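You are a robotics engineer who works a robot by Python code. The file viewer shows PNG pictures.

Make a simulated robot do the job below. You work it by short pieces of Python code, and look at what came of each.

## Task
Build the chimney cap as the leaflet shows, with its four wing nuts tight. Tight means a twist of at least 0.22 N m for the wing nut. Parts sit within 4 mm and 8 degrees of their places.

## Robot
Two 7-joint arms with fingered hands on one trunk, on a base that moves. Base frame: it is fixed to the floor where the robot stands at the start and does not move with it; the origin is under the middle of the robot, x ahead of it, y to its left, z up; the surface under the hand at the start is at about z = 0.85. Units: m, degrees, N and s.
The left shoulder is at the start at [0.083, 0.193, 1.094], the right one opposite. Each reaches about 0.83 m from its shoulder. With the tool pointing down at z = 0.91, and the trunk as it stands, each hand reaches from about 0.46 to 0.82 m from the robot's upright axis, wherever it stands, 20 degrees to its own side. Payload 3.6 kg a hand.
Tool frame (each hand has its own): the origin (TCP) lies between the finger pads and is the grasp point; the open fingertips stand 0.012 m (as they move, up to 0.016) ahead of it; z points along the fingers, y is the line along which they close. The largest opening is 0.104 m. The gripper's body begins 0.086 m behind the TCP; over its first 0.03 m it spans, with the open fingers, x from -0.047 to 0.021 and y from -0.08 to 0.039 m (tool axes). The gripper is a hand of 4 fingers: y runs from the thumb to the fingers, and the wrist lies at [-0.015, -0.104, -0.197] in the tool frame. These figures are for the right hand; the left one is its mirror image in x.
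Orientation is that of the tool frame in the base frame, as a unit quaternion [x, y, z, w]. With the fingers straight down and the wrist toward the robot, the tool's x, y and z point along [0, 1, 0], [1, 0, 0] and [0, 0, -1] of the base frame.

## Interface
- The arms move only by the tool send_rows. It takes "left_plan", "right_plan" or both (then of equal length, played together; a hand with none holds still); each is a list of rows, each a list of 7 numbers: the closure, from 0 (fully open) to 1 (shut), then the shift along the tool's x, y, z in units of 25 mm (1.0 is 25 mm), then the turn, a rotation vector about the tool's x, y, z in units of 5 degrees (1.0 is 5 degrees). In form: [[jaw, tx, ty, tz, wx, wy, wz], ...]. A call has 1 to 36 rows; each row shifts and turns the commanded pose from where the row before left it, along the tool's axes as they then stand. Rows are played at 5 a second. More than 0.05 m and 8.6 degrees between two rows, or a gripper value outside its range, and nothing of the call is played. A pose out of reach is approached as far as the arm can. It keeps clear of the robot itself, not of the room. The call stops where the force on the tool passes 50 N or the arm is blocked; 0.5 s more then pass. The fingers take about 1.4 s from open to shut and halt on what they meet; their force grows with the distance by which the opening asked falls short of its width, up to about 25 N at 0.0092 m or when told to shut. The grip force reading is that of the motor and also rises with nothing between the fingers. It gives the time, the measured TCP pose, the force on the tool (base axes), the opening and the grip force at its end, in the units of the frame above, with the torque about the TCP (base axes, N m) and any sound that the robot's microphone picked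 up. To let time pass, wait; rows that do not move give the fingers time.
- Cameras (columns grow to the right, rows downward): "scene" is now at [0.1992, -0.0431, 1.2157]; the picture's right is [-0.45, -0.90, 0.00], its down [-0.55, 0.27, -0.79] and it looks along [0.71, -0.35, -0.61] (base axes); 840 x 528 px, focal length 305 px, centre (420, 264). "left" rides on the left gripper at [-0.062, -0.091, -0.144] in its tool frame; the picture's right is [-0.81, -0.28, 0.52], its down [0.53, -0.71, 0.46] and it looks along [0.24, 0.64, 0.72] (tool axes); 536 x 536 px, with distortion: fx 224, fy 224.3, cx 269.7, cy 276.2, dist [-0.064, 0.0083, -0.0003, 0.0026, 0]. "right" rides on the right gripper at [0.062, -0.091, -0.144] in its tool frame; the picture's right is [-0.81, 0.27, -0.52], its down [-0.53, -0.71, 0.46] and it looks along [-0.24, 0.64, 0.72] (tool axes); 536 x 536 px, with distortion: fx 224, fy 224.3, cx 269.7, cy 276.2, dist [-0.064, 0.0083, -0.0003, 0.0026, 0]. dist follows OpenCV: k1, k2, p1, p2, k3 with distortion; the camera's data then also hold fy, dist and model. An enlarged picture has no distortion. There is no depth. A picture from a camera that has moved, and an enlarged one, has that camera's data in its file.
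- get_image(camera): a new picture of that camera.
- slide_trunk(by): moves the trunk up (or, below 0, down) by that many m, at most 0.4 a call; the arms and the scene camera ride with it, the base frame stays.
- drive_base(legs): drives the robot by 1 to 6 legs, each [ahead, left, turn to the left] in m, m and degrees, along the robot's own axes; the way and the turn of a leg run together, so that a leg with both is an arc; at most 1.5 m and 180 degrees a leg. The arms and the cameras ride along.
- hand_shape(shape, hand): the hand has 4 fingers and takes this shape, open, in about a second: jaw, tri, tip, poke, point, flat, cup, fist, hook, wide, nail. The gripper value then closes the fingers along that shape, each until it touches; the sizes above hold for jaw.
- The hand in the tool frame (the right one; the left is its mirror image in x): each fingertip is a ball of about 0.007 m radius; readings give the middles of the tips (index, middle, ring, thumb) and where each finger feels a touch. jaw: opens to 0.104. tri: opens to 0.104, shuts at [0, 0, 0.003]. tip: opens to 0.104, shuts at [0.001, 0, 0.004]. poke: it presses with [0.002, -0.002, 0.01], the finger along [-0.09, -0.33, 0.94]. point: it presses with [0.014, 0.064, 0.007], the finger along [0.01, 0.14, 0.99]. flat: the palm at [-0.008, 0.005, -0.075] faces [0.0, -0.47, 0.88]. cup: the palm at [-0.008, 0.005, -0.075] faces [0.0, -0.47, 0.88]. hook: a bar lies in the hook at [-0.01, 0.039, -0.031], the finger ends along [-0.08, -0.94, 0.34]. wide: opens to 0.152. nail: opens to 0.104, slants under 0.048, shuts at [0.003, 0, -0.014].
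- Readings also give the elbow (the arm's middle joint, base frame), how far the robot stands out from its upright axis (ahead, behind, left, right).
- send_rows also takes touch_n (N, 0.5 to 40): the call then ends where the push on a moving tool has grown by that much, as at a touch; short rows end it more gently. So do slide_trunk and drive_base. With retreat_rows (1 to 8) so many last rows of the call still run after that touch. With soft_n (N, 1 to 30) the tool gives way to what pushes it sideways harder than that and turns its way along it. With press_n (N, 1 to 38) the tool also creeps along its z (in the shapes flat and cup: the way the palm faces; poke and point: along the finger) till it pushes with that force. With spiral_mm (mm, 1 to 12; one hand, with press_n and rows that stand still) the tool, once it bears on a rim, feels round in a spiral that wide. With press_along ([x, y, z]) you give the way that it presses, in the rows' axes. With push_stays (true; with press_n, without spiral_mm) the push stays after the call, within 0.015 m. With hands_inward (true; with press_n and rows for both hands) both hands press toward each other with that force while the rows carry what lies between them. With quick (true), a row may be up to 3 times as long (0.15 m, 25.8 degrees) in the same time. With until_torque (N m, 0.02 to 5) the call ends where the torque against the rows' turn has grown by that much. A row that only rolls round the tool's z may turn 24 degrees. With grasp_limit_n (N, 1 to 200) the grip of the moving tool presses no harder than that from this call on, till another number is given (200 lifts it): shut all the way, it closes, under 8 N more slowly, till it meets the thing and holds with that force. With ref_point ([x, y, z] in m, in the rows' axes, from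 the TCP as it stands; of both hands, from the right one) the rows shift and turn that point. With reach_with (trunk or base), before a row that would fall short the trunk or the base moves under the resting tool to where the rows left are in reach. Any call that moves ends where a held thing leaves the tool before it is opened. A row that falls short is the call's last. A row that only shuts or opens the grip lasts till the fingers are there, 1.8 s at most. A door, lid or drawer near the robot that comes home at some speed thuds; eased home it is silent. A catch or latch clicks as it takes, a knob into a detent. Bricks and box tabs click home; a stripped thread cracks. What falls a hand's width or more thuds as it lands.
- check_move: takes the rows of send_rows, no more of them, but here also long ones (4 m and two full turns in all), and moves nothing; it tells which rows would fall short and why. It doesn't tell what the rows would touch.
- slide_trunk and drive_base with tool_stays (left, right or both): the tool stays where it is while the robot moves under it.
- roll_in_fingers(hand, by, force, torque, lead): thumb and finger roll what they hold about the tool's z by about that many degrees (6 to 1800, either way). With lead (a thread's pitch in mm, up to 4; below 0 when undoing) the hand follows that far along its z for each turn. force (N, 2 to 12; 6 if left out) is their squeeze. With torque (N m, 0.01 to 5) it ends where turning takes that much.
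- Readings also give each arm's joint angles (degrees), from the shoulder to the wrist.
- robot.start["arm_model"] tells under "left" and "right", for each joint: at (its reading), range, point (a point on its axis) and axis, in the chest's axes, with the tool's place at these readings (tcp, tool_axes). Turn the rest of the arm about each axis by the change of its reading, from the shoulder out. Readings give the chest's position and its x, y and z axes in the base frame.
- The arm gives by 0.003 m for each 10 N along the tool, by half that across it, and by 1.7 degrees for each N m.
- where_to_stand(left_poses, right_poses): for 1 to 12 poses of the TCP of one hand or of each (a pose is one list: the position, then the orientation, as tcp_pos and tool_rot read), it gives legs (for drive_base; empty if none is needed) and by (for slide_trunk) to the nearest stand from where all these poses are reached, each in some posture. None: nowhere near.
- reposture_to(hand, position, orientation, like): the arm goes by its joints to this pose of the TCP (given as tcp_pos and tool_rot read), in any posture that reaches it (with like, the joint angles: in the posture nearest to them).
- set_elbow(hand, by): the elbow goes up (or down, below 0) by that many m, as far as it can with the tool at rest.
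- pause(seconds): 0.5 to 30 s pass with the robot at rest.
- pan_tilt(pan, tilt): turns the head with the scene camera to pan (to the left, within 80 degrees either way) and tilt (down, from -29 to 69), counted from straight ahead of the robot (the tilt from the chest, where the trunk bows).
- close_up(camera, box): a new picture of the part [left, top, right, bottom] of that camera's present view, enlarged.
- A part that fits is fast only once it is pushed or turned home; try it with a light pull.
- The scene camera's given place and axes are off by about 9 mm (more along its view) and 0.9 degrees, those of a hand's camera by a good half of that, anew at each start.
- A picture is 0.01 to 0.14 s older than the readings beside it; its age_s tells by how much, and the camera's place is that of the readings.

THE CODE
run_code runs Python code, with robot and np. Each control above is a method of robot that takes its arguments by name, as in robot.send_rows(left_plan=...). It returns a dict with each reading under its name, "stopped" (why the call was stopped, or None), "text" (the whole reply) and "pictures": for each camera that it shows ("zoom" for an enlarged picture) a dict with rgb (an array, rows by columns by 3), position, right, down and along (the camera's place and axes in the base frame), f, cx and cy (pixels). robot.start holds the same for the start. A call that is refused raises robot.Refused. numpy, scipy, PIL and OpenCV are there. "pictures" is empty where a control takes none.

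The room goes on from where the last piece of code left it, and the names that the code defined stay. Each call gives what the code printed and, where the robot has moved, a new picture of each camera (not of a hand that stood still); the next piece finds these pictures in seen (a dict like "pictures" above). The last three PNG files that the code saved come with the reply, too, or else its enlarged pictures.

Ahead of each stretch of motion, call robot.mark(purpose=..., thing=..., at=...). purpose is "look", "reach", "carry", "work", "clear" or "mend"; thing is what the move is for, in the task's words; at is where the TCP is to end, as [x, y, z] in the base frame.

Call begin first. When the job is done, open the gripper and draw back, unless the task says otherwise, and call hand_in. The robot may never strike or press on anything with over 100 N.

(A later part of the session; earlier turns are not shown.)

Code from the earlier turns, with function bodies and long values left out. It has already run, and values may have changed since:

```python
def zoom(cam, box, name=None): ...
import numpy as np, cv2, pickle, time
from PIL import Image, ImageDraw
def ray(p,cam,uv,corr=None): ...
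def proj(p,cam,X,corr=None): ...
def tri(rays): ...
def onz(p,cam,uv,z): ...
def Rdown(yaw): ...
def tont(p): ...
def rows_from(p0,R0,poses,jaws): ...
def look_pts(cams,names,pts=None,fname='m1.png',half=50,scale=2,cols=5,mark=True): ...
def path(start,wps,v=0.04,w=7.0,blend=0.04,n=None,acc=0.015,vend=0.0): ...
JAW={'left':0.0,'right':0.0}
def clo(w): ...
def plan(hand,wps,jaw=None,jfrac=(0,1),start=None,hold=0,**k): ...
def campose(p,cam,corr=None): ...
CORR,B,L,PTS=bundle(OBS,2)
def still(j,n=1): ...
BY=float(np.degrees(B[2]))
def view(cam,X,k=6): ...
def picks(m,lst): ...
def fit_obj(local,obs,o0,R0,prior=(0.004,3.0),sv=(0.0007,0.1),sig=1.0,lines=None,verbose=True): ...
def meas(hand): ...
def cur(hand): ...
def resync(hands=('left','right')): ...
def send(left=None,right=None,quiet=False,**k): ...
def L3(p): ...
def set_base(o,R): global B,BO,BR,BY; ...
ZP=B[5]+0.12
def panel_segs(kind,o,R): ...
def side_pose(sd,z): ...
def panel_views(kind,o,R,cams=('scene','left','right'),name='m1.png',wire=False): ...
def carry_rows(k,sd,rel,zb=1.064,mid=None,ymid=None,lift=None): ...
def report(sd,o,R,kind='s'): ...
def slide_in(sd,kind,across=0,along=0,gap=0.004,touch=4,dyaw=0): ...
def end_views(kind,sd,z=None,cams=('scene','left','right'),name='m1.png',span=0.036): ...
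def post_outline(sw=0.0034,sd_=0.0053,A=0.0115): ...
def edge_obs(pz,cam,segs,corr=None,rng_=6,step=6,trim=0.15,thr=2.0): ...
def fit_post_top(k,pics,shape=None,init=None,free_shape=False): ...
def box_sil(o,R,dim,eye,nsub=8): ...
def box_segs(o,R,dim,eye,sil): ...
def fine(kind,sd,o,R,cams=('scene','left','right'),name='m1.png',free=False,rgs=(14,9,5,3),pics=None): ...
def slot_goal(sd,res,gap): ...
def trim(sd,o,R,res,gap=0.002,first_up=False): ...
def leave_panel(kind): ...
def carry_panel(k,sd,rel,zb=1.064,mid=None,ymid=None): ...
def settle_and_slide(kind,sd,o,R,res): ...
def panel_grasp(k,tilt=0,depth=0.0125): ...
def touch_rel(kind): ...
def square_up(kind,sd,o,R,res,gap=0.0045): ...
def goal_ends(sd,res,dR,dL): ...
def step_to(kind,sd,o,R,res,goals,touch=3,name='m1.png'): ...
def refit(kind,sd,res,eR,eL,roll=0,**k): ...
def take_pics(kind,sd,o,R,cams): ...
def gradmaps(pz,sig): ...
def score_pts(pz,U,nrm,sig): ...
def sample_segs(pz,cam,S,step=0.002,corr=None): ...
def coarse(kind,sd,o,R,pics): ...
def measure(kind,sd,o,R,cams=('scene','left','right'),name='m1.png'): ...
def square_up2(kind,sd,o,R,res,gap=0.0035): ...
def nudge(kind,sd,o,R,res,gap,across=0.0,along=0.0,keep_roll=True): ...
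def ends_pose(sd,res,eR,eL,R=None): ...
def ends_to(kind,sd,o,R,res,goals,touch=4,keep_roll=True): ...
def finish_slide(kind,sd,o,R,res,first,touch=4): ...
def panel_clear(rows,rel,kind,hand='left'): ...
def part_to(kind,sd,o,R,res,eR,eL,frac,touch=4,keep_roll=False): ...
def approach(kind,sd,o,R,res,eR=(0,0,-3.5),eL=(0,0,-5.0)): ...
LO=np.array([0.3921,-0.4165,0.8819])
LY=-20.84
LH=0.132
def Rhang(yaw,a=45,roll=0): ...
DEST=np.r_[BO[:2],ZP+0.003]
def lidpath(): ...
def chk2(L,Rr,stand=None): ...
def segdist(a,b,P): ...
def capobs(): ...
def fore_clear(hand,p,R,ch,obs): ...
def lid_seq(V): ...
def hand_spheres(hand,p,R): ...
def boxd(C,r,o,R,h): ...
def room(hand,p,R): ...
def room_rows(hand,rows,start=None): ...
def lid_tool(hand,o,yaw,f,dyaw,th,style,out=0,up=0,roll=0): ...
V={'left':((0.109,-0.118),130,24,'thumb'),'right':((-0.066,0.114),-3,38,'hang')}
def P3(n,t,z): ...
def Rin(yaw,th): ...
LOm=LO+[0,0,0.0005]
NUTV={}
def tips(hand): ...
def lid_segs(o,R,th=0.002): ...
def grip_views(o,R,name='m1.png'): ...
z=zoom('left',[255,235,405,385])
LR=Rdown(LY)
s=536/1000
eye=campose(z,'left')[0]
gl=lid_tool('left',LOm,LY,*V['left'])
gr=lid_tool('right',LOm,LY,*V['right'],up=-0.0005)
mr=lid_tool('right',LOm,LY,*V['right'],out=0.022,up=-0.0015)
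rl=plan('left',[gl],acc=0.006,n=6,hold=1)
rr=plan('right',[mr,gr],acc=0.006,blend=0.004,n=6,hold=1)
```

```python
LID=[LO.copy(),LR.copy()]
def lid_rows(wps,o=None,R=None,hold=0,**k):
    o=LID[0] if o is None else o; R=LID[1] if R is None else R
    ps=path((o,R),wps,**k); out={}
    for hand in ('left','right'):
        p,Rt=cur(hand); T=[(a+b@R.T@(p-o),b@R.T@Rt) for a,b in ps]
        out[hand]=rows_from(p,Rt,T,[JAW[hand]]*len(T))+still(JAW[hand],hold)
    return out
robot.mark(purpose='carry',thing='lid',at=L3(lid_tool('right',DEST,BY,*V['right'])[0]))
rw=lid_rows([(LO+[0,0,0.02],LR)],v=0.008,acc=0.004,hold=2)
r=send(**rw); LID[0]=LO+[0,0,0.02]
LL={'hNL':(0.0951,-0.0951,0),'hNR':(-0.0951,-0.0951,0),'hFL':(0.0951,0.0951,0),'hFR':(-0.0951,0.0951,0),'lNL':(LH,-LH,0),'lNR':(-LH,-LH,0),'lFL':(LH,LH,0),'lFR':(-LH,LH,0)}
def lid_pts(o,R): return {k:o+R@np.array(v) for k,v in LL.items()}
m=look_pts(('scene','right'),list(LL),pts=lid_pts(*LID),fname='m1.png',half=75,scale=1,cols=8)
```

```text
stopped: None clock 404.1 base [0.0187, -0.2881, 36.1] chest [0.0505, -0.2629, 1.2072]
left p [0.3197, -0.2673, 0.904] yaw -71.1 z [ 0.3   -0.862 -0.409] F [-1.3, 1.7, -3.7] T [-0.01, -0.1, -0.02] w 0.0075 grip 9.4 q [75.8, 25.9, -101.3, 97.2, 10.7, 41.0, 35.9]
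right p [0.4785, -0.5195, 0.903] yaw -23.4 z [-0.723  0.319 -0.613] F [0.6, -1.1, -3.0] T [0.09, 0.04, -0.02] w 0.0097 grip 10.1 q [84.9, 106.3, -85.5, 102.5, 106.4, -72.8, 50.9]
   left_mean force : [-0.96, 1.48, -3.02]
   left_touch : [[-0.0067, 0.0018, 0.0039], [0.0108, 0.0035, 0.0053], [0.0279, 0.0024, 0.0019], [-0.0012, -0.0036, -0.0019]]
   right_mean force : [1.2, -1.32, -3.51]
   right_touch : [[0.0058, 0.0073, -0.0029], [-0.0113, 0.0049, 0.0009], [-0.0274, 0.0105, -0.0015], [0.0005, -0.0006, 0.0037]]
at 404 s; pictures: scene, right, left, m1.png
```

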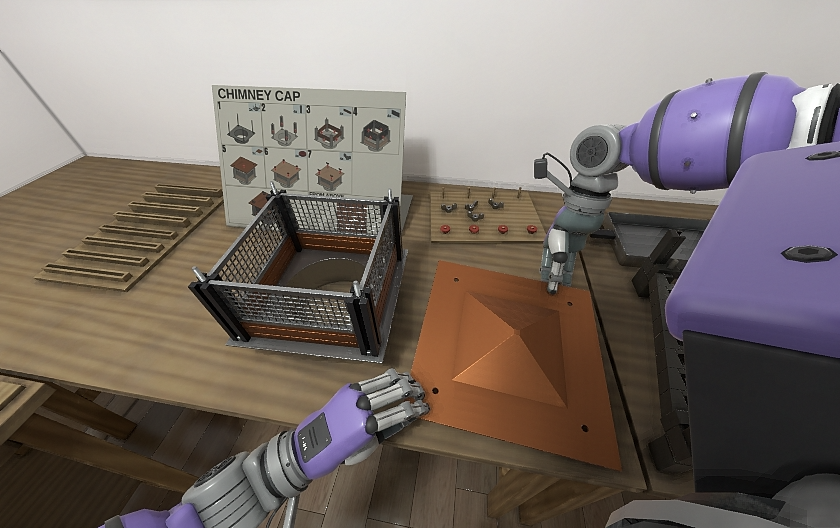

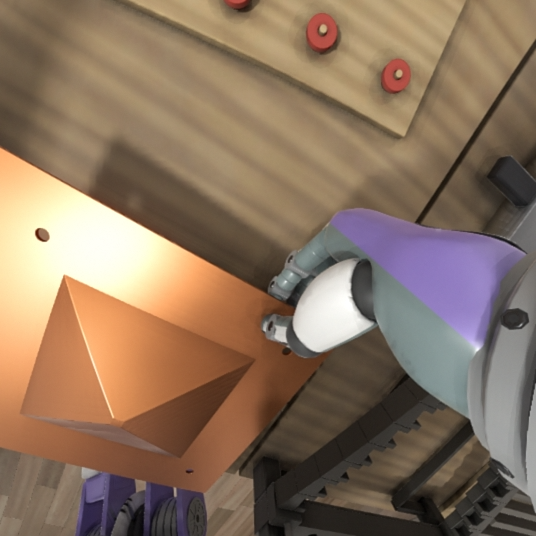

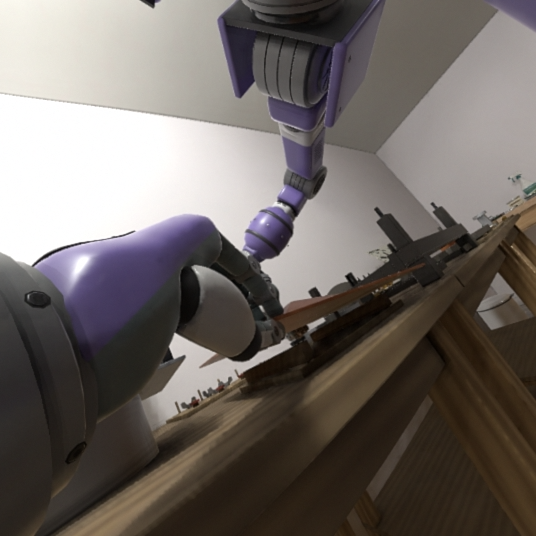

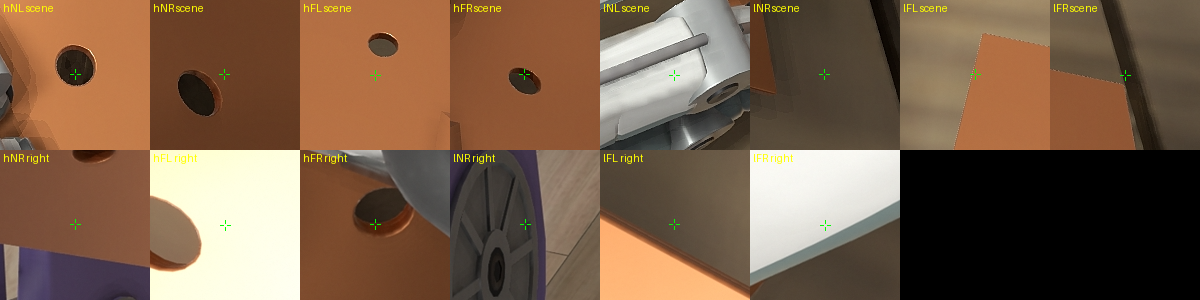

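```python
ob=picks(m,[('hNL',(75,65)),('hNR',(199,93)),('hFL',(383,44)),('hFR',(524,80)),('lNR',(776,94)),('lFL',(982,33)),('lFR',(1124,84)),('hFR',(383,212))])
o,R=fit_obj(LL,ob,*LID,prior=(0.01,8))
print({k:round(float(v[2]),4) for k,v in lid_pts(o,R).items()})
```

```text
res hNL/s:0.3 hNR/s:0.5 hFL/s:0.5 hFR/s:0.6 lNR/s:0.4 lFL/s:0.7 lFR/s:0.3 hFR/r:0.1
origin [ 0.3928 -0.4172  0.9027] sd mm [1.1 0.9 1.1] yaw -21.26 z axis deg [4.4  3.27] sd [0.14 0.15 0.11]
{'hNL': 0.9055, 'hNR': 0.8901, 'hFL': 0.9152, 'hFR': 0.8998, 'lNL': 0.9066, 'lNR': 0.8852, 'lFL': 0.9201, 'lFR': 0.8987}
at 404 s; pictures: none, as the robot has not moved
```

```python
LID=[o,R]; DEST=np.r_[BO[:2],ZP+0.002]
wps=[(np.r_[o[:2],1.105],Rdown(LY)),(np.r_[DEST[:2],1.105],BR),(np.r_[DEST[:2],1.078],BR)]
rw=lid_rows(wps,v=0.024,acc=0.006,blend=[0.05,0.02,0],hold=2)
print(len(rw['left']),robot.check_move(left_plan=rw['left'][:36],right_plan=rw['right'][:36])['text'][:500])
print(room_rows('left',rw['left'])[0]); print(room_rows('right',rw['right'])[[0,2]])
r2=lid_rows(wps+[(DEST,BR)],v=0.04,acc=0.02,blend=0.02); print(robot.check_move(left_plan=r2['left'],right_plan=r2['right'])['text'][:300]); print(room_rows('left',r2['left'])[0][-4:],room_rows('right',r2['right'])[0][-4:])
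```

```text
28 every row is in reach
left fingertips at the last pose, as now bent (base frame): [[0.432, -0.014, 1.082], [0.448, -0.008, 1.082], [0.462, 0.001, 1.082], [0.434, -0.007, 1.068]]
right fingertips at the last pose, as now bent (base frame): [[0.625, -0.239, 1.066], [0.619, -0.255, 1.066], [0.618, -0.272, 1.066], [0.616, -0.241, 1.08]]
[44 46 45 45 45 46 53 60 70 72 69 64 57 57 60 58 56 54 52 50 44 34 33 29 26 23 23 23]
[[187 188 191 196 203 210 219 230 240 245 235 218 196 173 150 127 105  82  60  41  28  29  31  27  22  21  21  21]
 [ 53  54  54  56  56  62  68  78  92 108 125 143 162 183 204 226 249 271 294 317 341 365 384 386 384 383 383 383]]
every row is in reach
left fingertips at the last pose, as now bent (base frame): [[0.432, -0.014, 1.042], [0.449, -0.008, 1.042], [0.462, 0.001, 1.042], [0.434, -0.006, 1.028]]
right fingertips at the last pose, as now bent (base frame): [[0.624, -0.239, 1.026], [0.619, -0.255, 1.026], [0.617, -0.2
[33 26 10  7] [29 22  9  7]
at 404 s; pictures: scene
```

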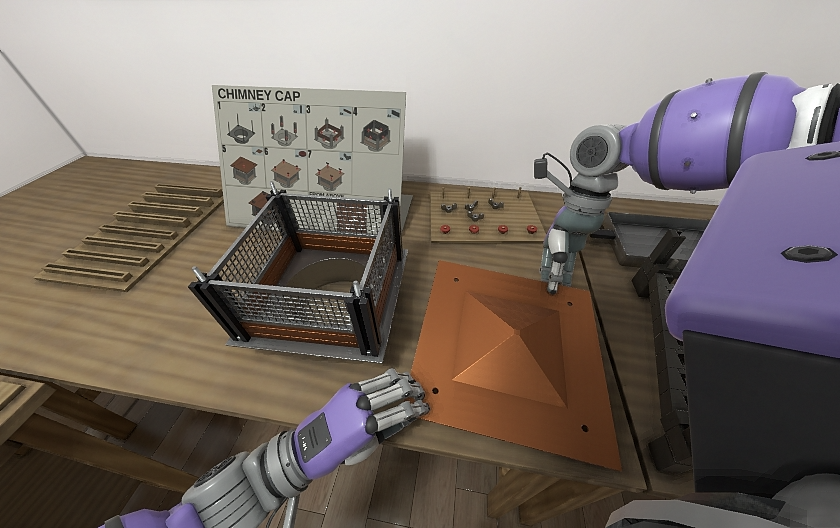

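```python
g1=(np.r_[o[:2]+0.05*(DEST[:2]-o[:2]),1.105],Rdown(LY+0.5))
rw=lid_rows([(np.r_[o[:2],1.08],Rdown(LY)),g1],v=0.02,acc=0.006,blend=0.02,hold=1)
d0=np.linalg.norm(meas('left')[0]-meas('right')[0])
r=send(**rw); LID=list(g1); print('span',d0,np.linalg.norm(meas('left')[0]-meas('right')[0]))
m=look_pts(('scene','right'),list(LL),pts=lid_pts(*LID),fname='m1.png',half=75,scale=1,cols=8)
```

```text
stopped: None clock 407.4 base [0.0187, -0.288, 36.1] chest [0.05, -0.2625, 1.2088]
left p [0.3229, -0.2564, 1.1031] yaw -57.7 z [ 0.285 -0.878 -0.383] F [-0.9, 2.4, -3.8] T [-0.08, -0.12, 0.01] w 0.0075 grip 9.8 q [92.4, 33.6, -90.2, 123.7, 22.5, 20.6, 51.7]
right p [0.4862, -0.5041, 1.1043] yaw -29.6 z [-0.77   0.28  -0.573] F [0.8, -2.1, -2.9] T [0.13, 0.01, 0.04] w 0.0074 grip 9.8 q [78.5, 105.5, -44.1, 98.2, 114.1, -111.7, 61.0]
   left_touch : [[-0.0042, 0.0019, 0.0051], [0.012, 0.004, 0.0065], [0.0276, 0.0041, 0.0019], [-0.0005, -0.0046, -0.0019]]
   right_touch : [[0.0061, 0.0077, -0.0041], [-0.0115, 0.006, 0.0009], [-0.0279, 0.0106, -0.0017], [0.0013, -0.0007, 0.0042]]
span 0.2980323472376782 0.2966877483146212
at 407 s; pictures: scene, right, left, m1.png
```

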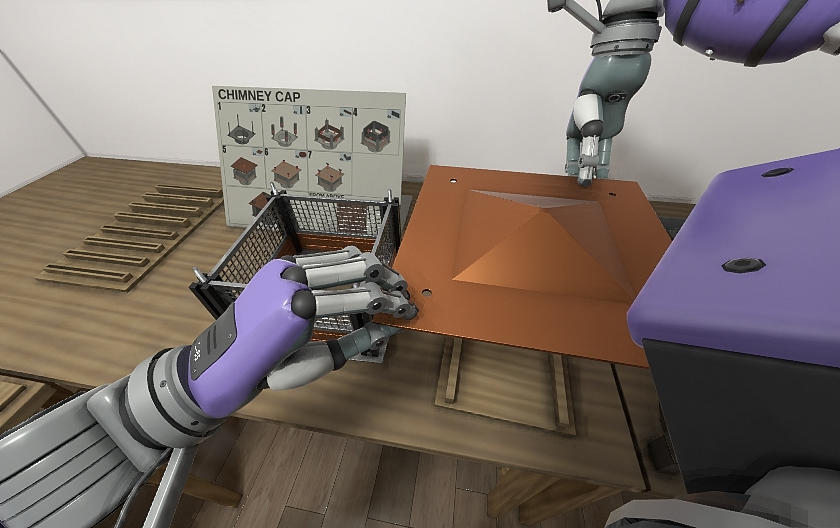

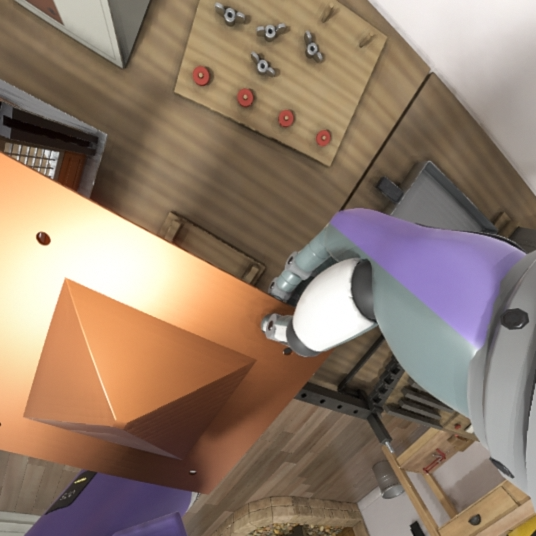

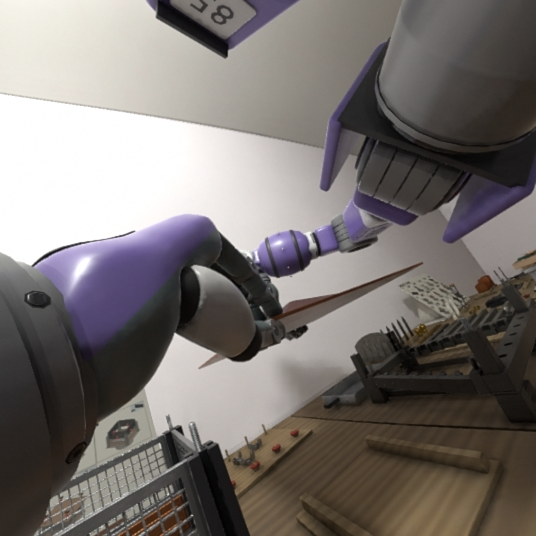

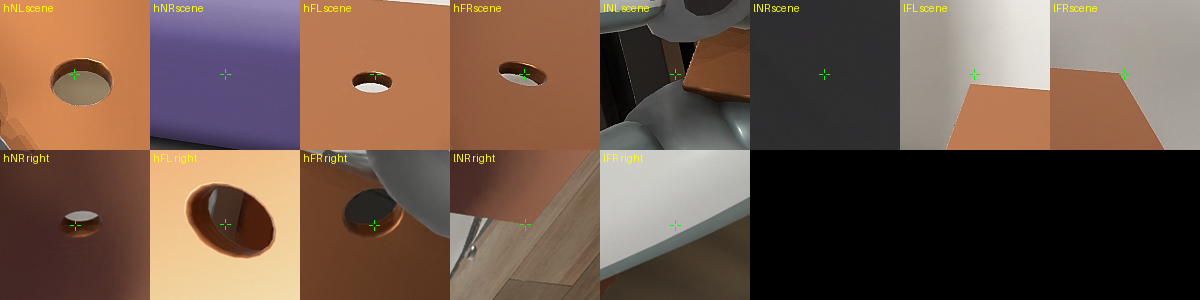

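```python
ob=picks(m,[('hNL',(81,82)),('hFL',(372,82)),('hFR',(522,73)),('lNL',(683,87)),('lFL',(971,84)),('lFR',(1119,73)),('hNR',(81,224)),('hFL',(231,220)),('hFR',(372,212)),('lNR',(533,225))])
o,R=fit_obj(LL,ob,*LID,prior=(0.01,8)); LID=[o,R]
wps=[(np.r_[DEST[:2],1.105],BR),(np.r_[DEST[:2],1.078],BR)]
rw=lid_rows(wps,v=0.02,acc=0.005,blend=[0.02,0],hold=2)
t=robot.check_move(left_plan=rw['left'],right_plan=rw['right'])['text']; print(len(rw['left']),t[:200]); assert t.startswith('every')
r=send(**rw); LID=list(wps[-1]); print('span',d0,np.linalg.norm(meas('left')[0]-meas('right')[0]))
m=look_pts(('scene','right','left'),list(LL)+['tNL','tNR','tFL','tFR','cNL','cNR','cFR'],pts={**PTS,**lid_pts(*LID)},fname='m1.png',half=75,scale=1,cols=8)
```

```text
res hNL/s:0.8 hFL/s:0.5 hFR/s:0.6 lNL/s:0.8 lFL/s:0.6 lFR/s:0.7 hNR/r:0.5 hFL/r:0.4 hFR/r:0.6 lNR/r:0.9
origin [ 0.3994 -0.4038  1.1043] sd mm [0.9 0.8 0.8] yaw -19.82 z axis deg [-0.44 -0.24] sd [0.09 0.1  0.08]
22 every row is in reach
left fingertips at the last pose, as now bent (base frame): [[0.435, -0.014, 1.083], [0.45, -0.008, 1.082], [0.463, 0.001, 1.082], [0.435, -0.007, 1.069]]
right fingertips at the
stopped: None clock 412.1 base [0.0187, -0.288, 36.1] chest [0.0514, -0.2624, 1.2083]
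left p [0.437, -0.0078, 1.076] yaw -54.0 z [ 0.353 -0.854 -0.381] F [0.6, 0.0, -3.4] T [-0.02, -0.11, 0.03] w 0.0075 grip 10.3 q [103.3, 33.2, -97.3, 70.3, 18.2, 68.9, 70.5]
right p [0.6198, -0.2434, 1.0771] yaw -25.4 z [-0.782  0.227 -0.58 ] F [-0.9, 0.2, -2.5] T [0.18, 0.08, -0.01] w 0.0078 grip 9.9 q [-33.8, 137.7, 40.5, 56.6, 136.3, -94.5, 57.6]
   left_mean force : [0.59, -0.12, -3.36]
   left_touch : [[-0.0046, 0.0021, 0.005], [0.0118, 0.0037, 0.0068], [0.0289, 0.004, 0.003], [-0.001, -0.0038, -0.0026]]
   right_mean force : [-0.37, 0.27, -3.87]
   right_touch : [[0.006, 0.0083, -0.0039], [-0.0112, 0.0055, 0.0008], [-0.0277, 0.0104, -0.0012], [-0.0001, -0.0012, 0.0044]]
span 0.2980323472376782 0.29820196176417085
at 412 s; pictures: scene, right, left, m1.png
```

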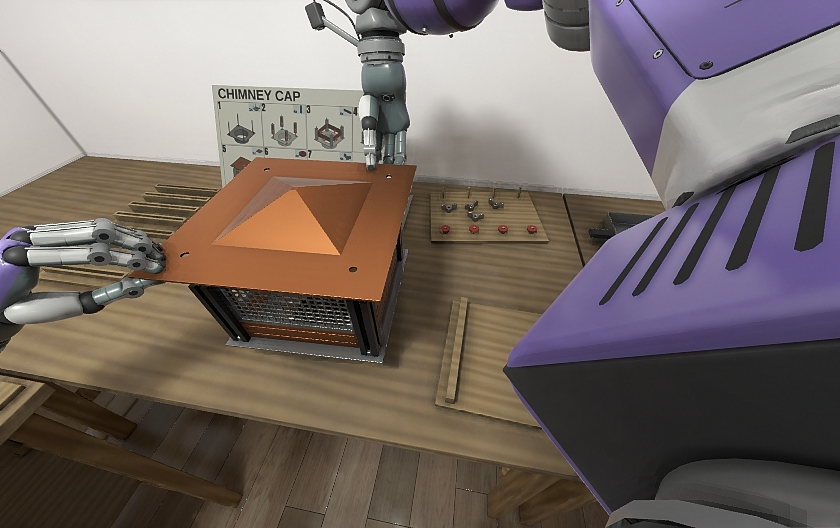

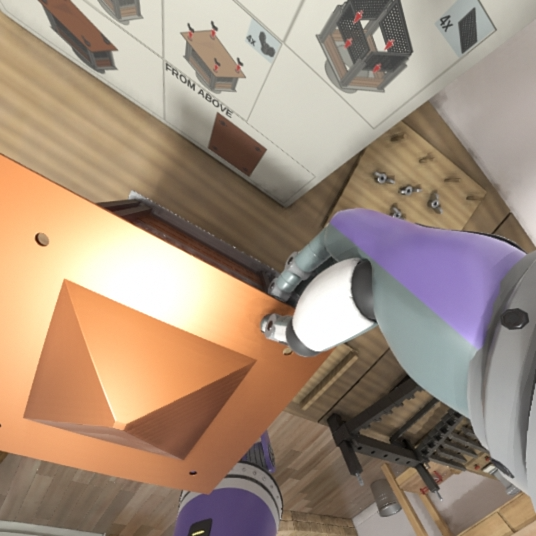

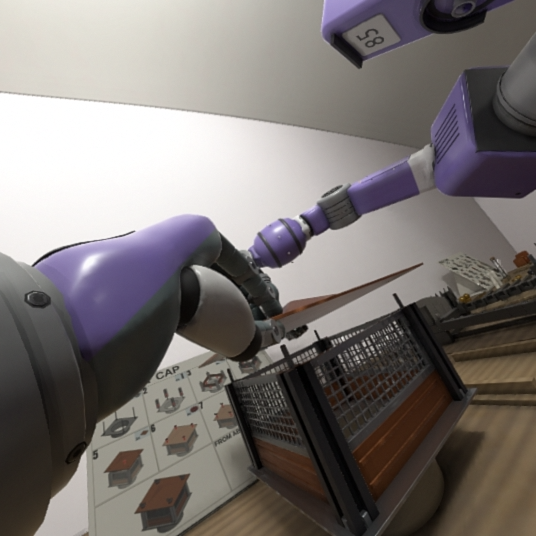

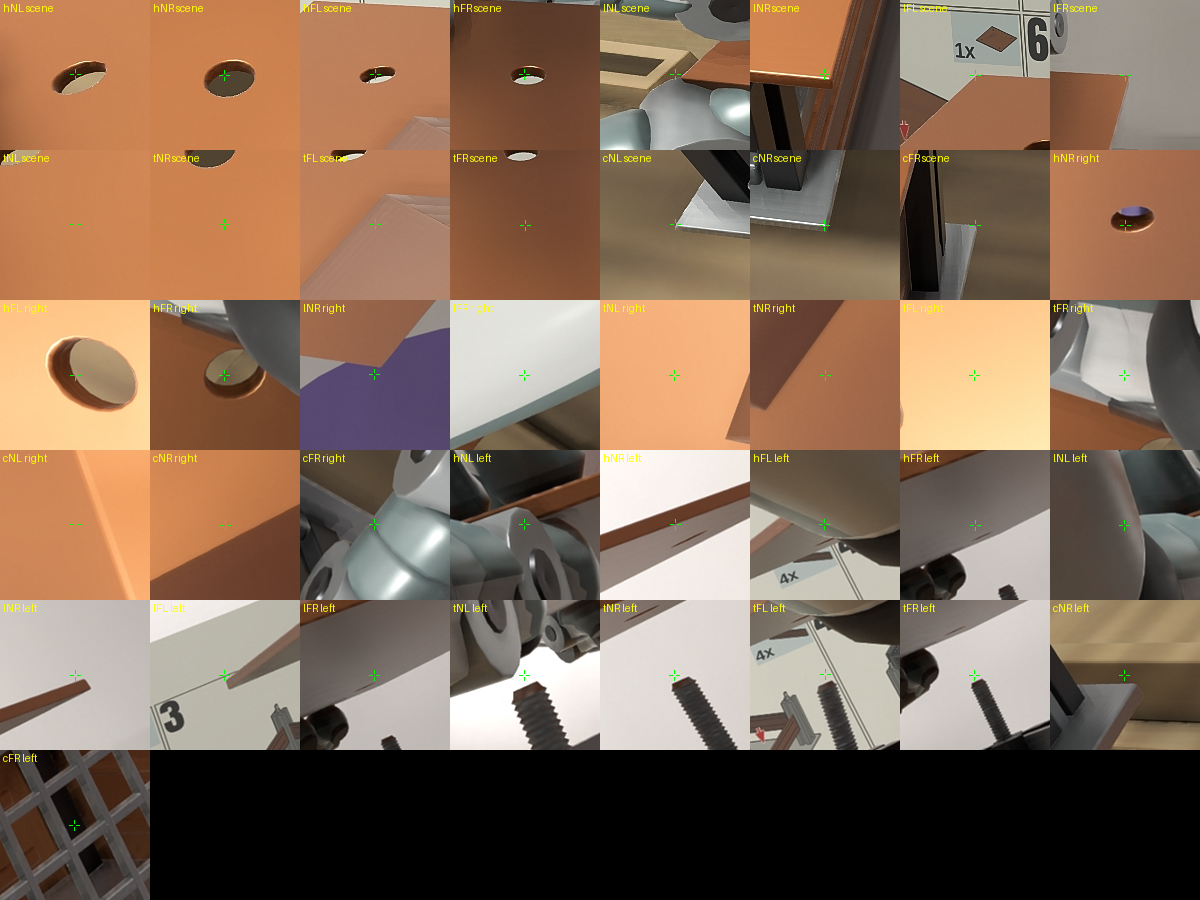

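```python
LL.update({'uNR':(-0.0951,-0.0951,0.002),'uFR':(-0.0951,0.0951,0.002),'uNL':(0.0951,-0.0951,0.002),'uFL':(0.0951,0.0951,0.002),'bNR':(-LH,-LH,0.002),'bFL':(LH,LH,0.002)})
ob=picks(m,[('hNL',(79,78)),('hNR',(229,79)),('hFL',(377,75)),('hFR',(528,75)),('lNL',(683,77)),('lNR',(831,77)),('lFL',(978,75)),('lFR',(1127,76)),('cNL',(676,225)),('cNR',(825,224)),('cFR',(976,225)),
 ('hNR',(1132,219)),('hFL',(91,374)),('hFR',(235,373)),('lNR',(381,366)),
 ('uNR',(687,539)),('lNR',(85,679)),('bNR',(91,688)),('lFL',(226,681)),('bFL',(230,689)),('tNL',(524,685)),('tNR',(682,681)),('tFL',(825,683)),('tFR',(977,680))])
o,R=fit_obj(LL,ob,*LID,prior=(0.01,8),sv=(0.001,0.12))
def lid_err(o,R):
    P=lid_pts(o,R)
    for k in ('NL','NR','FL','FR'): print(k,'hole - rod (left, far, down) mm',np.round(BR.T@(P['u'+k]-PTS['t'+k])*1000,1))
lid_err(o,R)
```

```text
res hNL/s:2.0 hNR/s:1.4 hFL/s:1.0 hFR/s:0.6 lNL/s:1.2 lNR/s:1.4 lFL/s:0.6 lFR/s:0.8 cNL/s:0.3 cNR/s:0.7 cFR/s:1.0 hNR/r:0.9 hFL/r:0.1 hFR/r:0.5 lNR/r:0.9 uNR/l:1.3 lNR/l:1.6 bNR/l:0.7 lFL/l:0.7 bFL/l:1.6 tNL/l:0.7 tNR/l:1.5 tFL/l:0.6 tFR/l:0.9
origin [ 0.5236 -0.1491  1.0776] sd mm [0.2 0.2 0.2] yaw -15.70 z axis deg [0.12 0.01] sd [0.06 0.07 0.06]
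NL hole - rod (left, far, down) mm [ -0.6   0.1 -18.2]
NR hole - rod (left, far, down) mm [ -0.6   0.  -18. ]
FL hole - rod (left, far, down) mm [ -0.7   0.1 -18.6]
FR hole - rod (left, far, down) mm [ -0.7   0.  -18.4]
at 412 s; pictures: none, as the robot has not moved
```

```python
LID=[o,R]
wps=[(np.r_[DEST[:2],1.064],BR),(np.r_[DEST[:2],1.034],BR)]
rw=lid_rows(wps,v=0.003,acc=0.003,blend=0.002)
r=send(**rw,touch_n=2.5)
dz=(meas('left')[0][2]-1.076+meas('right')[0][2]-1.0771)/2; LID=[np.r_[DEST[:2],o[2]+dz],BR]; print('lid top about',LID[0][2])
m=look_pts(('scene',),['hNL','hNR','hFL','hFR'],pts=lid_pts(*LID),fname='m1.png',half=110,scale=1,cols=4)
z=zoom('left',[210,240,450,480],'m2.png')
```

```text
stopped: stopped in row 15 (right hand): the force on the tool changed by as much as was asked; the commanded pose now lies on the row's line, as far along as the tool got clock 415.7 base [0.0187, -0.2881, 36.1] chest [0.0515, -0.2625, 1.2083]
left p [0.4368, -0.0056, 1.0379] yaw -54.0 z [ 0.353 -0.854 -0.383] F [-1.4, 1.3, -4.0] T [-0.03, -0.12, 0.02] w 0.0072 grip 10.3 q [99.2, 30.9, -97.3, 65.1, 16.9, 72.1, 68.0]
right p [0.6183, -0.2422, 1.0394] yaw -25.4 z [-0.782  0.227 -0.58 ] F [1.4, -2.1, -3.8] T [0.17, 0.04, 0.02] w 0.0078 grip 10.3 q [-37.3, 137.1, 40.3, 58.5, 135.8, -89.8, 57.5]
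   left_touch : [[-0.0048, 0.0025, 0.0046], [0.0137, 0.0048, 0.0079], [0.0278, 0.0036, 0.0027], [-0.0005, -0.0043, -0.0021]]
   right_touch : [[0.0062, 0.0093, -0.0045], [-0.0111, 0.0056, 0.0004], [-0.0271, 0.0101, -0.001], [0.0011, -0.0007, 0.0042]]
   stopped in row 15 (right hand) : the force on the tool changed by as much as was asked; the commanded pose now lies on the row's line, as far along as the tool got
lid top about 1.0397277560654419
at 416 s; pictures: scene, right, left, m1.png, m2.png
```

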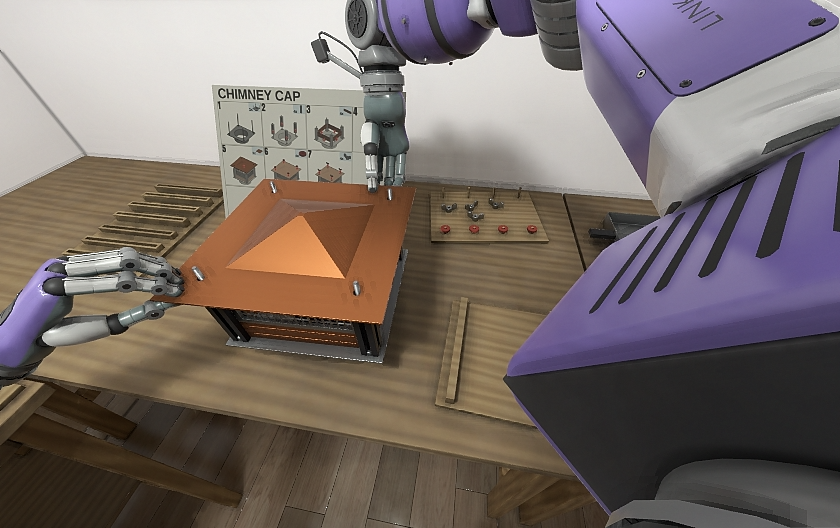

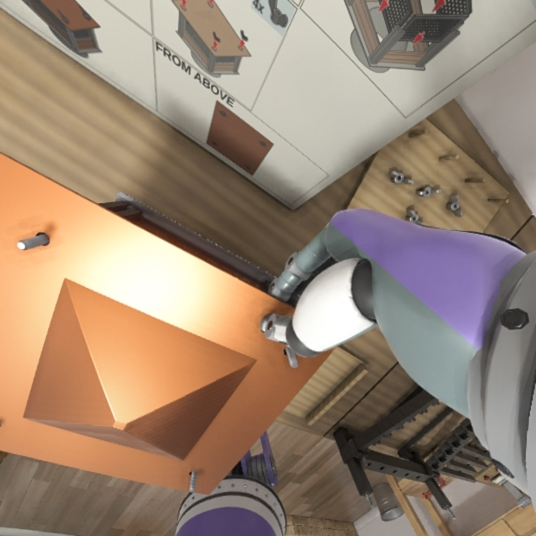

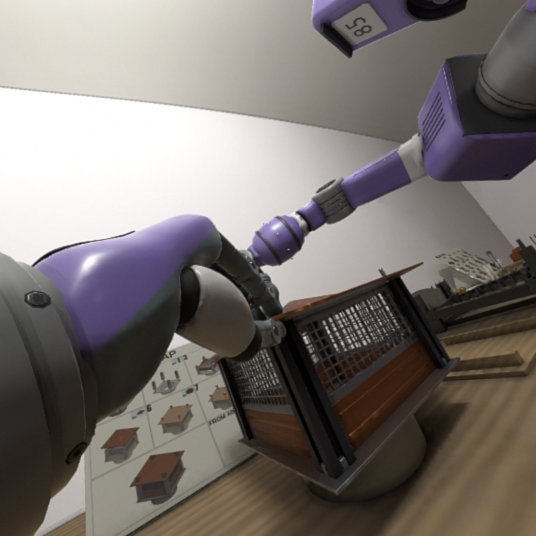

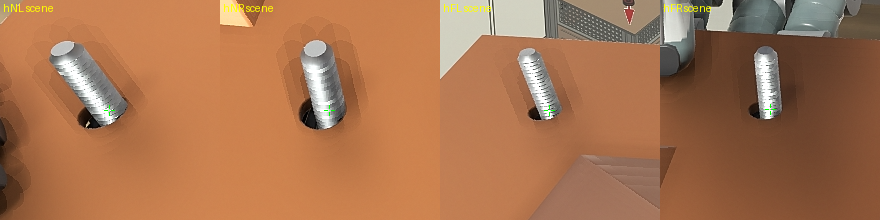

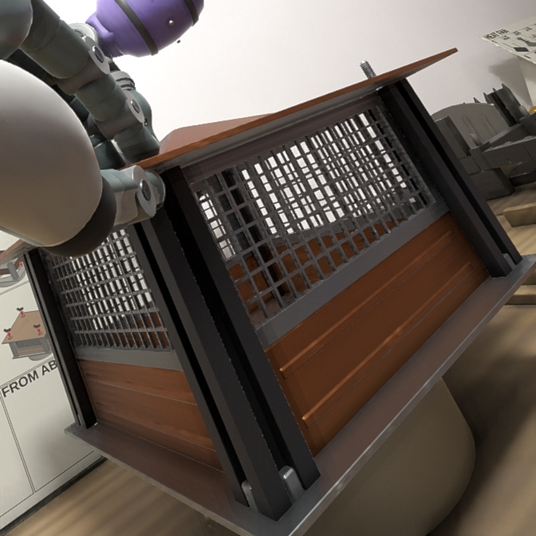

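```python
rw=lid_rows([(LID[0]+BR@np.array([-0.0012,0.0004,0.0008]),BR),(LID[0]+BR@np.array([-0.0012,0.0004,0.0032]),BR)],v=0.001,acc=0.003,blend=0.0005,hold=2)
r=send(**rw,touch_n=4)
m=look_pts(('scene',),['hNL','hNR','hFL','hFR'],pts=lid_pts(DEST,BR),fname='m1.png',half=110,scale=1,cols=4)
z=zoom('left',[260,240,430,410],'m2.png')
```

```text
stopped: stopped in row 3 (right hand): the force on the tool changed by as much as was asked; the commanded pose now lies on the row's line, as far along as the tool got clock 416.8 base [0.0187, -0.288, 36.1] chest [0.0501, -0.2623, 1.2054]
left p [0.4367, -0.0081, 1.0364] yaw -54.0 z [ 0.353 -0.854 -0.381] F [-1.8, 0.6, -2.1] T [-0.04, -0.08, 0.02] w 0.0053 grip 10.3 q [99.4, 31.2, -96.8, 66.1, 16.6, 71.4, 68.2]
right p [0.6182, -0.2431, 1.0379] yaw -25.4 z [-0.782  0.226 -0.581] F [0.2, -0.8, -3.2] T [0.05, 0.02, 0.04] w 0.007 grip 9.5 q [-37.8, 135.7, 43.7, 59.1, 133.1, -90.9, 58.8]
   left_touch : [[-0.0052, 0.0016, 0.0046], [0.0154, 0.007, 0.0107], [0.0299, 0.0045, 0.0053], [-0.0012, -0.0047, -0.0037]]
   right_touch : [[0.0057, 0.0058, -0.0028], [-0.0108, 0.0057, 0.0014], [-0.0293, 0.0096, -0.0018], [0.0009, -0.0035, 0.0053]]
   stopped in row 3 (right hand) : the force on the tool changed by as much as was asked; the commanded pose now lies on the row's line, as far along as the tool got
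at 417 s; pictures: scene, m1.png, m2.png
```

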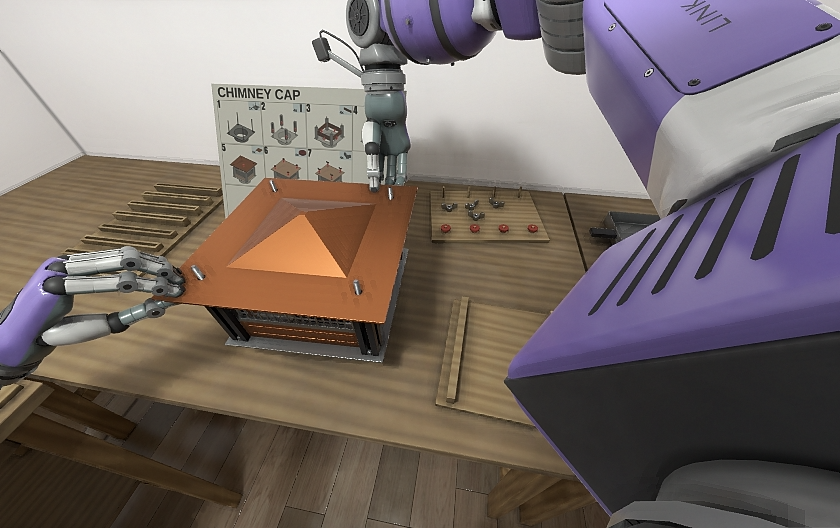

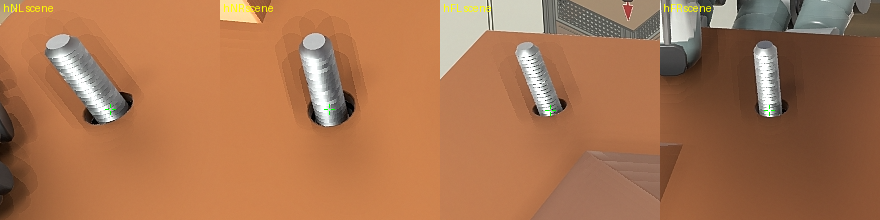

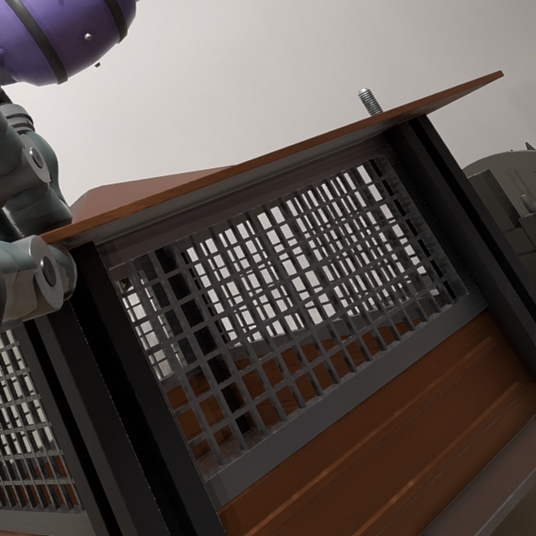

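```python
robot.mark(purpose='clear',thing='lid',at=L3(cur('left')[0]+[-0.03,0.05,0]))
r=send(left=still(clo(0.02)),right=still(clo(0.022)))
m=look_pts(('scene',),['hNL','hNR','hFL','hFR','lNL','lNR','lFL','lFR','tNL','tNR','tFL','tFR'],pts={**PTS,**lid_pts(DEST,BR)},fname='m1.png',half=75,scale=2,cols=4)
ims=[]
for k in ('n1','n2','n3','n4'):
    NUTV[k].append(('right',view('right',PTS[k+'top'])))
    row=[]
    for cam,pz in NUTV[k]:
        c=proj(pz,cam,PTS[k+'top']); im=Image.fromarray(pz['rgb']).crop([int(c[0])-80,int(c[1])-80,int(c[0])+80,int(c[1])+80]).resize((320,320),Image.LANCZOS); row.append(np.array(im))
    ims.append(np.vstack(row))
Image.fromarray(np.hstack(ims)).save('m2.png')
```

```text
stopped: None clock 418.4 base [0.0187, -0.288, 36.1] chest [0.0498, -0.2624, 1.2055]
left p [0.438, -0.0069, 1.0372] yaw -53.8 z [ 0.351 -0.855 -0.382] F [-0.3, 0.2, -0.2] T [-0.01, -0.01, 0.01] w 0.0192 grip 0.0 q [99.4, 31.0, -96.9, 65.8, 16.5, 71.4, 68.4]
right p [0.6183, -0.2432, 1.0375] yaw -24.9 z [-0.785  0.22  -0.579] F [0.9, -0.5, 0.3] T [0.02, 0.02, -0.01] w 0.0222 grip 0.1 q [-38.1, 135.8, 43.8, 58.6, 133.1, -91.1, 58.1]
   left_mean force : [-0.15, 0.08, -0.45]
   right_mean force : [-0.09, -0.25, -0.55]
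at 418 s; pictures: scene, right, left, m1.png, m2.png
```

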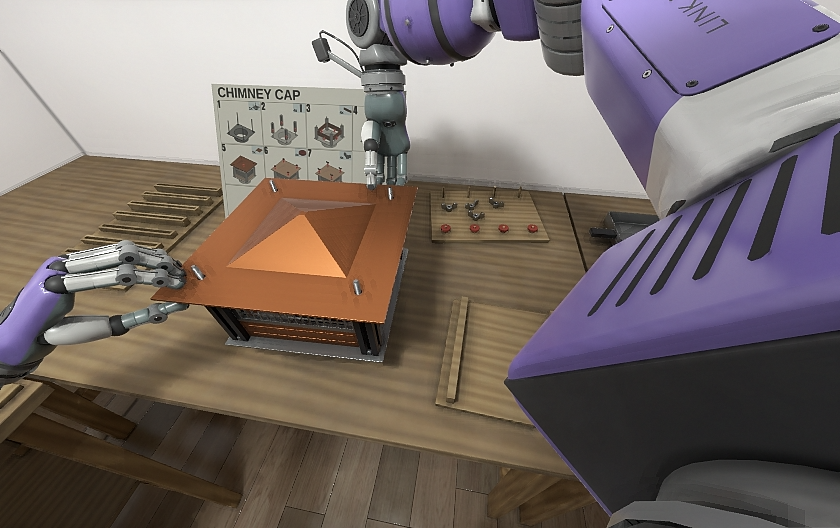

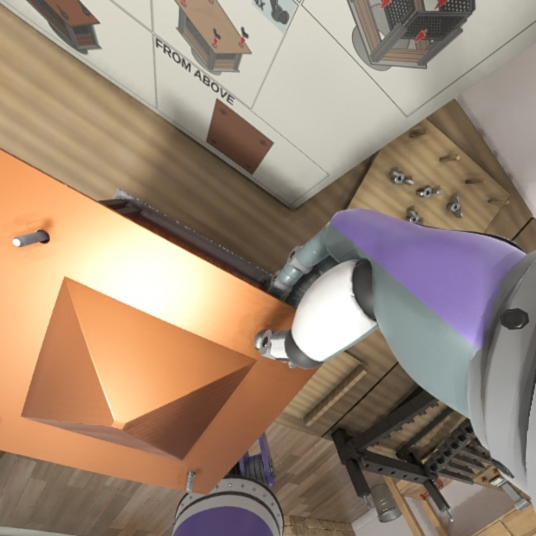

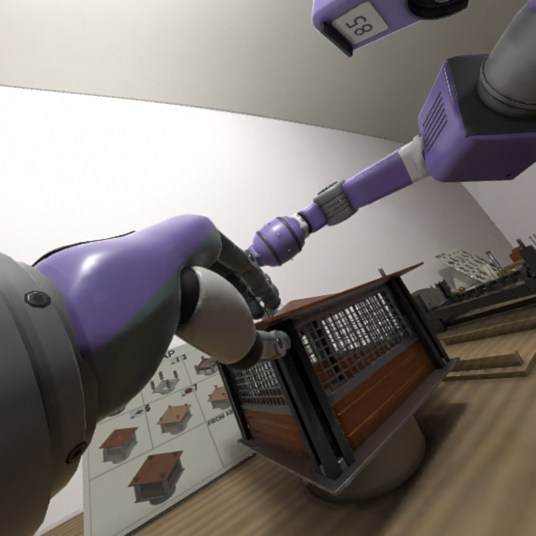

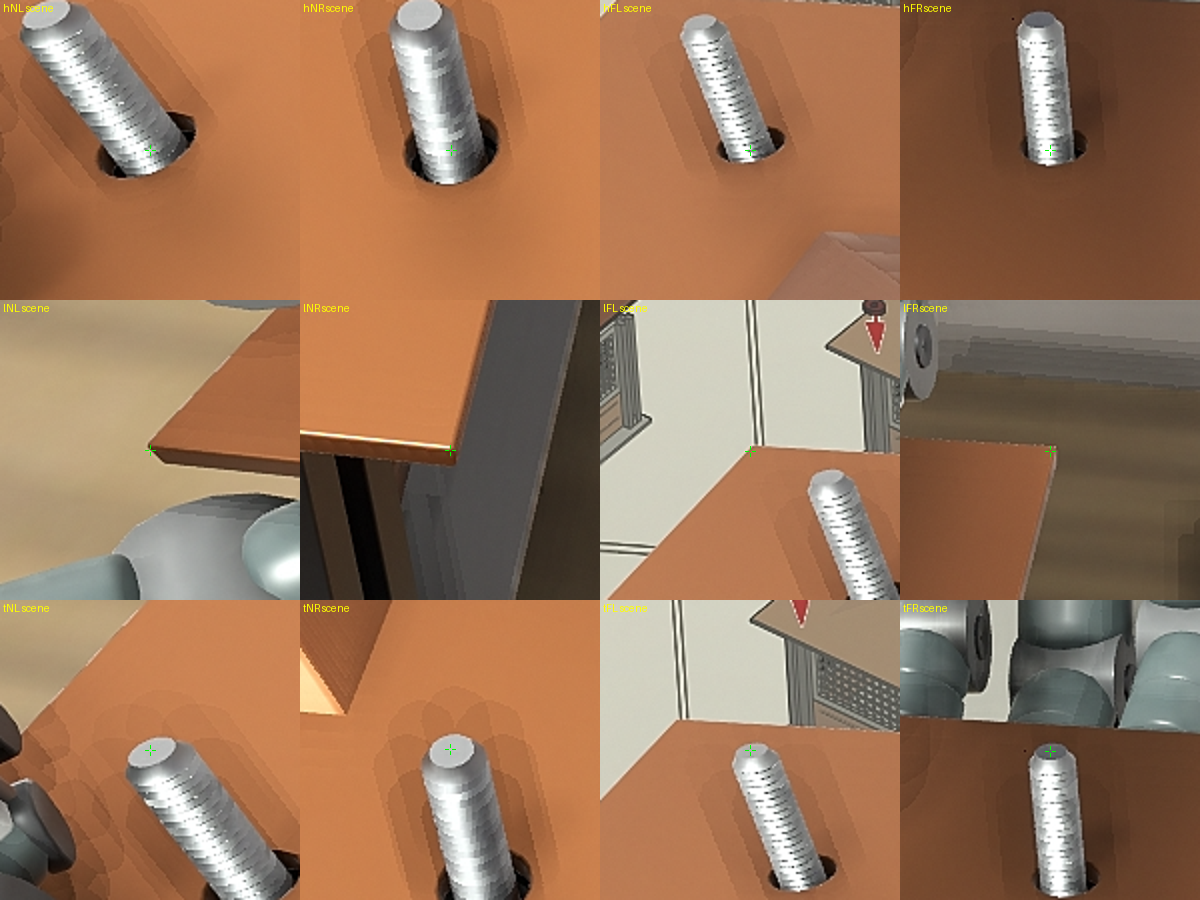

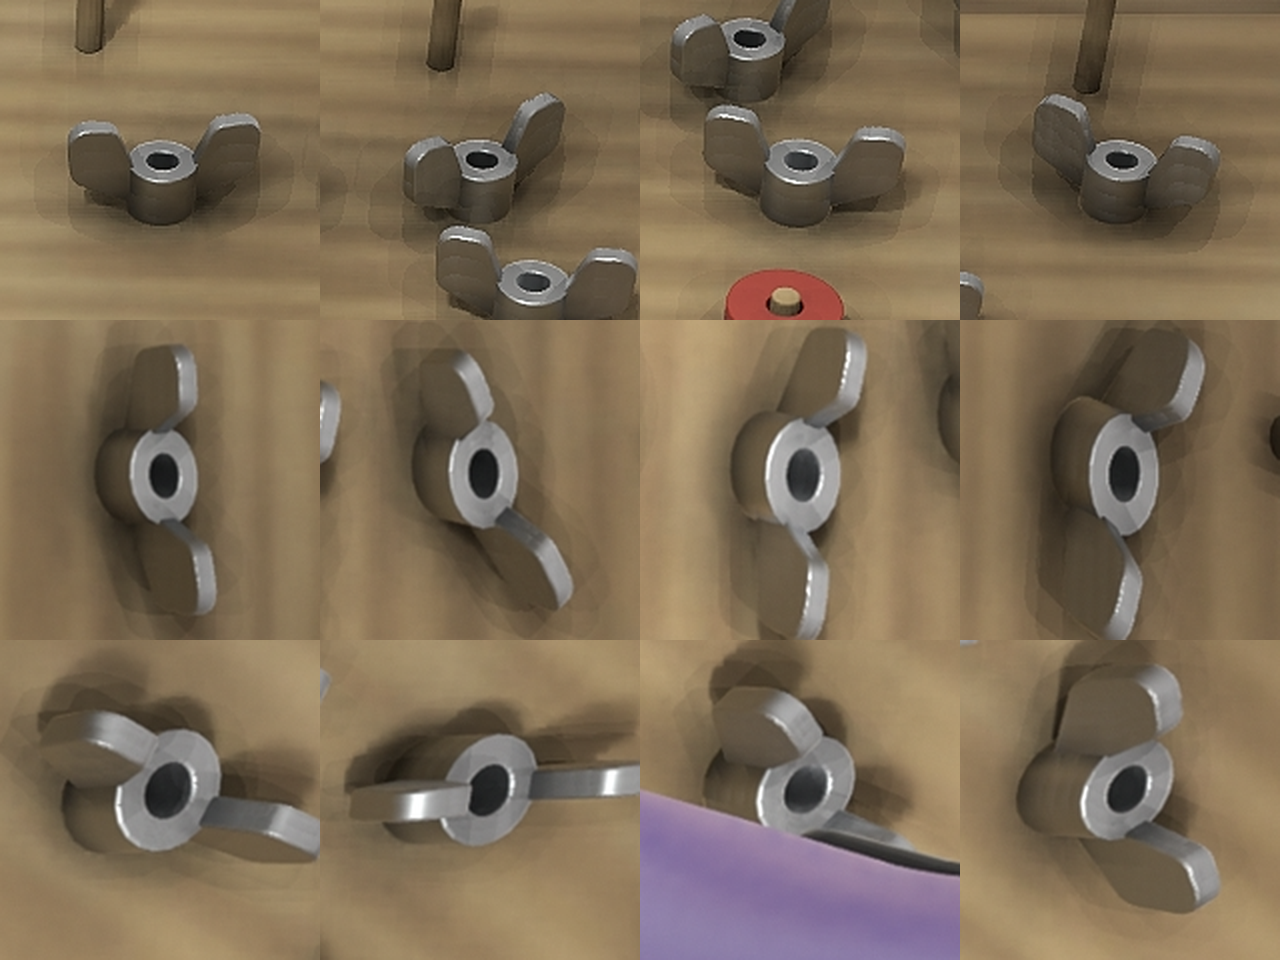

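```python
def nray(k,j,X,Y):
    i=int(k[1])-1; cam,pz=NUTV[k][j]; c=proj(pz,cam,PTS[k+'top']); uv=np.array([int(c[0])-80+(X-320*i)/2-0.25,int(c[1])-80+(Y-320*j)/2-0.25])
    return uv,cam,pz
HUB={'n1':[(162,160),(163,476),(167,790)],'n2':[(481,160),(483,473),(489,789)],'n3':[(799,160),(802,474),(806,787)],'n4':[(1122,160),(1124,474),(1127,790)]}
def nr(k,j,X,Y):
    uv,cam,pz=nray(k,j,X,Y); u0=nray(k,j,*HUB[k][j])[0]; return ray(pz,cam,uv-u0+proj(pz,cam,PTS[k+'top']))
WT={'n1':[[(95,125),(187,378),(100,724)],[(241,118),(206,583),(280,822)]],'n2':[[(430,143),(470,372),(420,805)],[(547,98),(556,570),(612,781)]],'n3':[[(728,111),(855,362),(775,703)],[(880,132),(818,598),None]],'n4':[[(1058,100),(1195,367),(1165,700)],[(1200,142),(1132,597),(1200,868)]]}
WD={}
for k in WT:
    W=[]
    for w in WT[k]:
        X,e=tri([nr(k,j,*u) for j,u in enumerate(w) if u]); W.append(X-PTS[k+'top']); print(k,np.round((X-PTS[k+'top'])*1000,1),'r %.1f'%(1000*np.linalg.norm((X-PTS[k+'top'])[:2])),e)
    d=W[0]-W[1]; WD[k]=np.degrees(np.arctan2(d[1],d[0])); print('   wing line yaw %.1f'%WD[k],PTS[k+'top'],np.round(tont(PTS[k+'top']),3))
# n1 is seen nearly square-on by the scene camera: profile in the wing plane
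k='n1'; a=np.radians(WD[k]); e1=np.array([np.cos(a),np.sin(a),0]); e2=np.array([np.sin(a),-np.cos(a),0])
for nm,u,off in (('hub left',(130,162),0),('hub right',(195,158),0),('hub bottom',(161,224),-0.007),('wing tip top',(69,140),-0.0015),('wing tip low',(72,176),-0.0015),('wing root low',(128,204),-0.0015),('wing top inner',(113,131),-0.0015),('wing root top',(131,168),-0.0015),('R tip',(260,135),-0.0015),('hole l',(146,161),0),('hole r',(178,159),0)):
    o_,d=nr(k,0,*u); s=((PTS[k+'top']+off*e2-o_)@e2)/(d@e2); X=o_+s*d-PTS[k+'top']; print(nm,'r %.1f z %.1f'%(1000*X@e1,1000*X[2]))
pz=NUTV['n2'][2][1]; print('wing thickness',(797-766)/2*np.linalg.norm(campose(pz,'right')[0]-PTS['n2top'])/pz['f'])
m=look_pts(('scene','right'),['w1peg','w2peg','w3peg','w4peg'],fname='m1.png',half=70,scale=2,cols=4)
```

```text
n1 [ 3.1 14.7  6.5] r 15.0 [np.float64(1.7), np.float64(0.5), np.float64(2.1)]
n1 [  0.8 -15.    6.5] r 15.1 [np.float64(1.7), np.float64(0.5), np.float64(2.2)]
   wing line yaw 85.6 [ 0.7859 -0.4119  0.8725] [ 0.872 -0.164]
n2 [-6.8 15.1  9.2] r 16.5 [np.float64(1.8), np.float64(0.6), np.float64(1.2)]
n2 [  5.4 -12.9   8.4] r 14.0 [np.float64(2.0), np.float64(0.6), np.float64(2.4)]
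   wing line yaw 113.6 [ 0.7833 -0.4674  0.8723] [ 0.886 -0.218]
n3 [ 8.2 13.8  6.2] r 16.1 [np.float64(1.4), np.float64(0.2), np.float64(1.6)]
n3 [ -4.9 -13.5   8.7] r 14.3 [np.float64(0.3), np.float64(0.3)]
   wing line yaw 64.4 [ 0.7411 -0.4663  0.8726] [ 0.845 -0.229]
n4 [ 9.7 12.5  9.8] r 15.8 [np.float64(0.4), np.float64(0.5), np.float64(0.1)]
n4 [ -7.3 -11.7   7.5] r 13.8 [np.float64(1.1), np.float64(0.7), np.float64(0.7)]
   wing line yaw 54.8 [ 0.7811 -0.5293  0.8724] [ 0.902 -0.278]
hub left r 6.6 z -0.1
hub right r -6.8 z 0.1
hub bottom r 0.6 z -10.8
wing tip top r 19.6 z 7.1
wing tip low r 18.6 z -1.8
wing root low r 6.7 z -9.4
wing top inner r 10.7 z 8.7
wing root top r 6.6 z -0.5
R tip r -19.5 z 5.9
hole l r 3.3 z -0.0
hole r r -3.3 z 0.0
wing thickness 0.00551457753450223
at 418 s; pictures: m1.png
```

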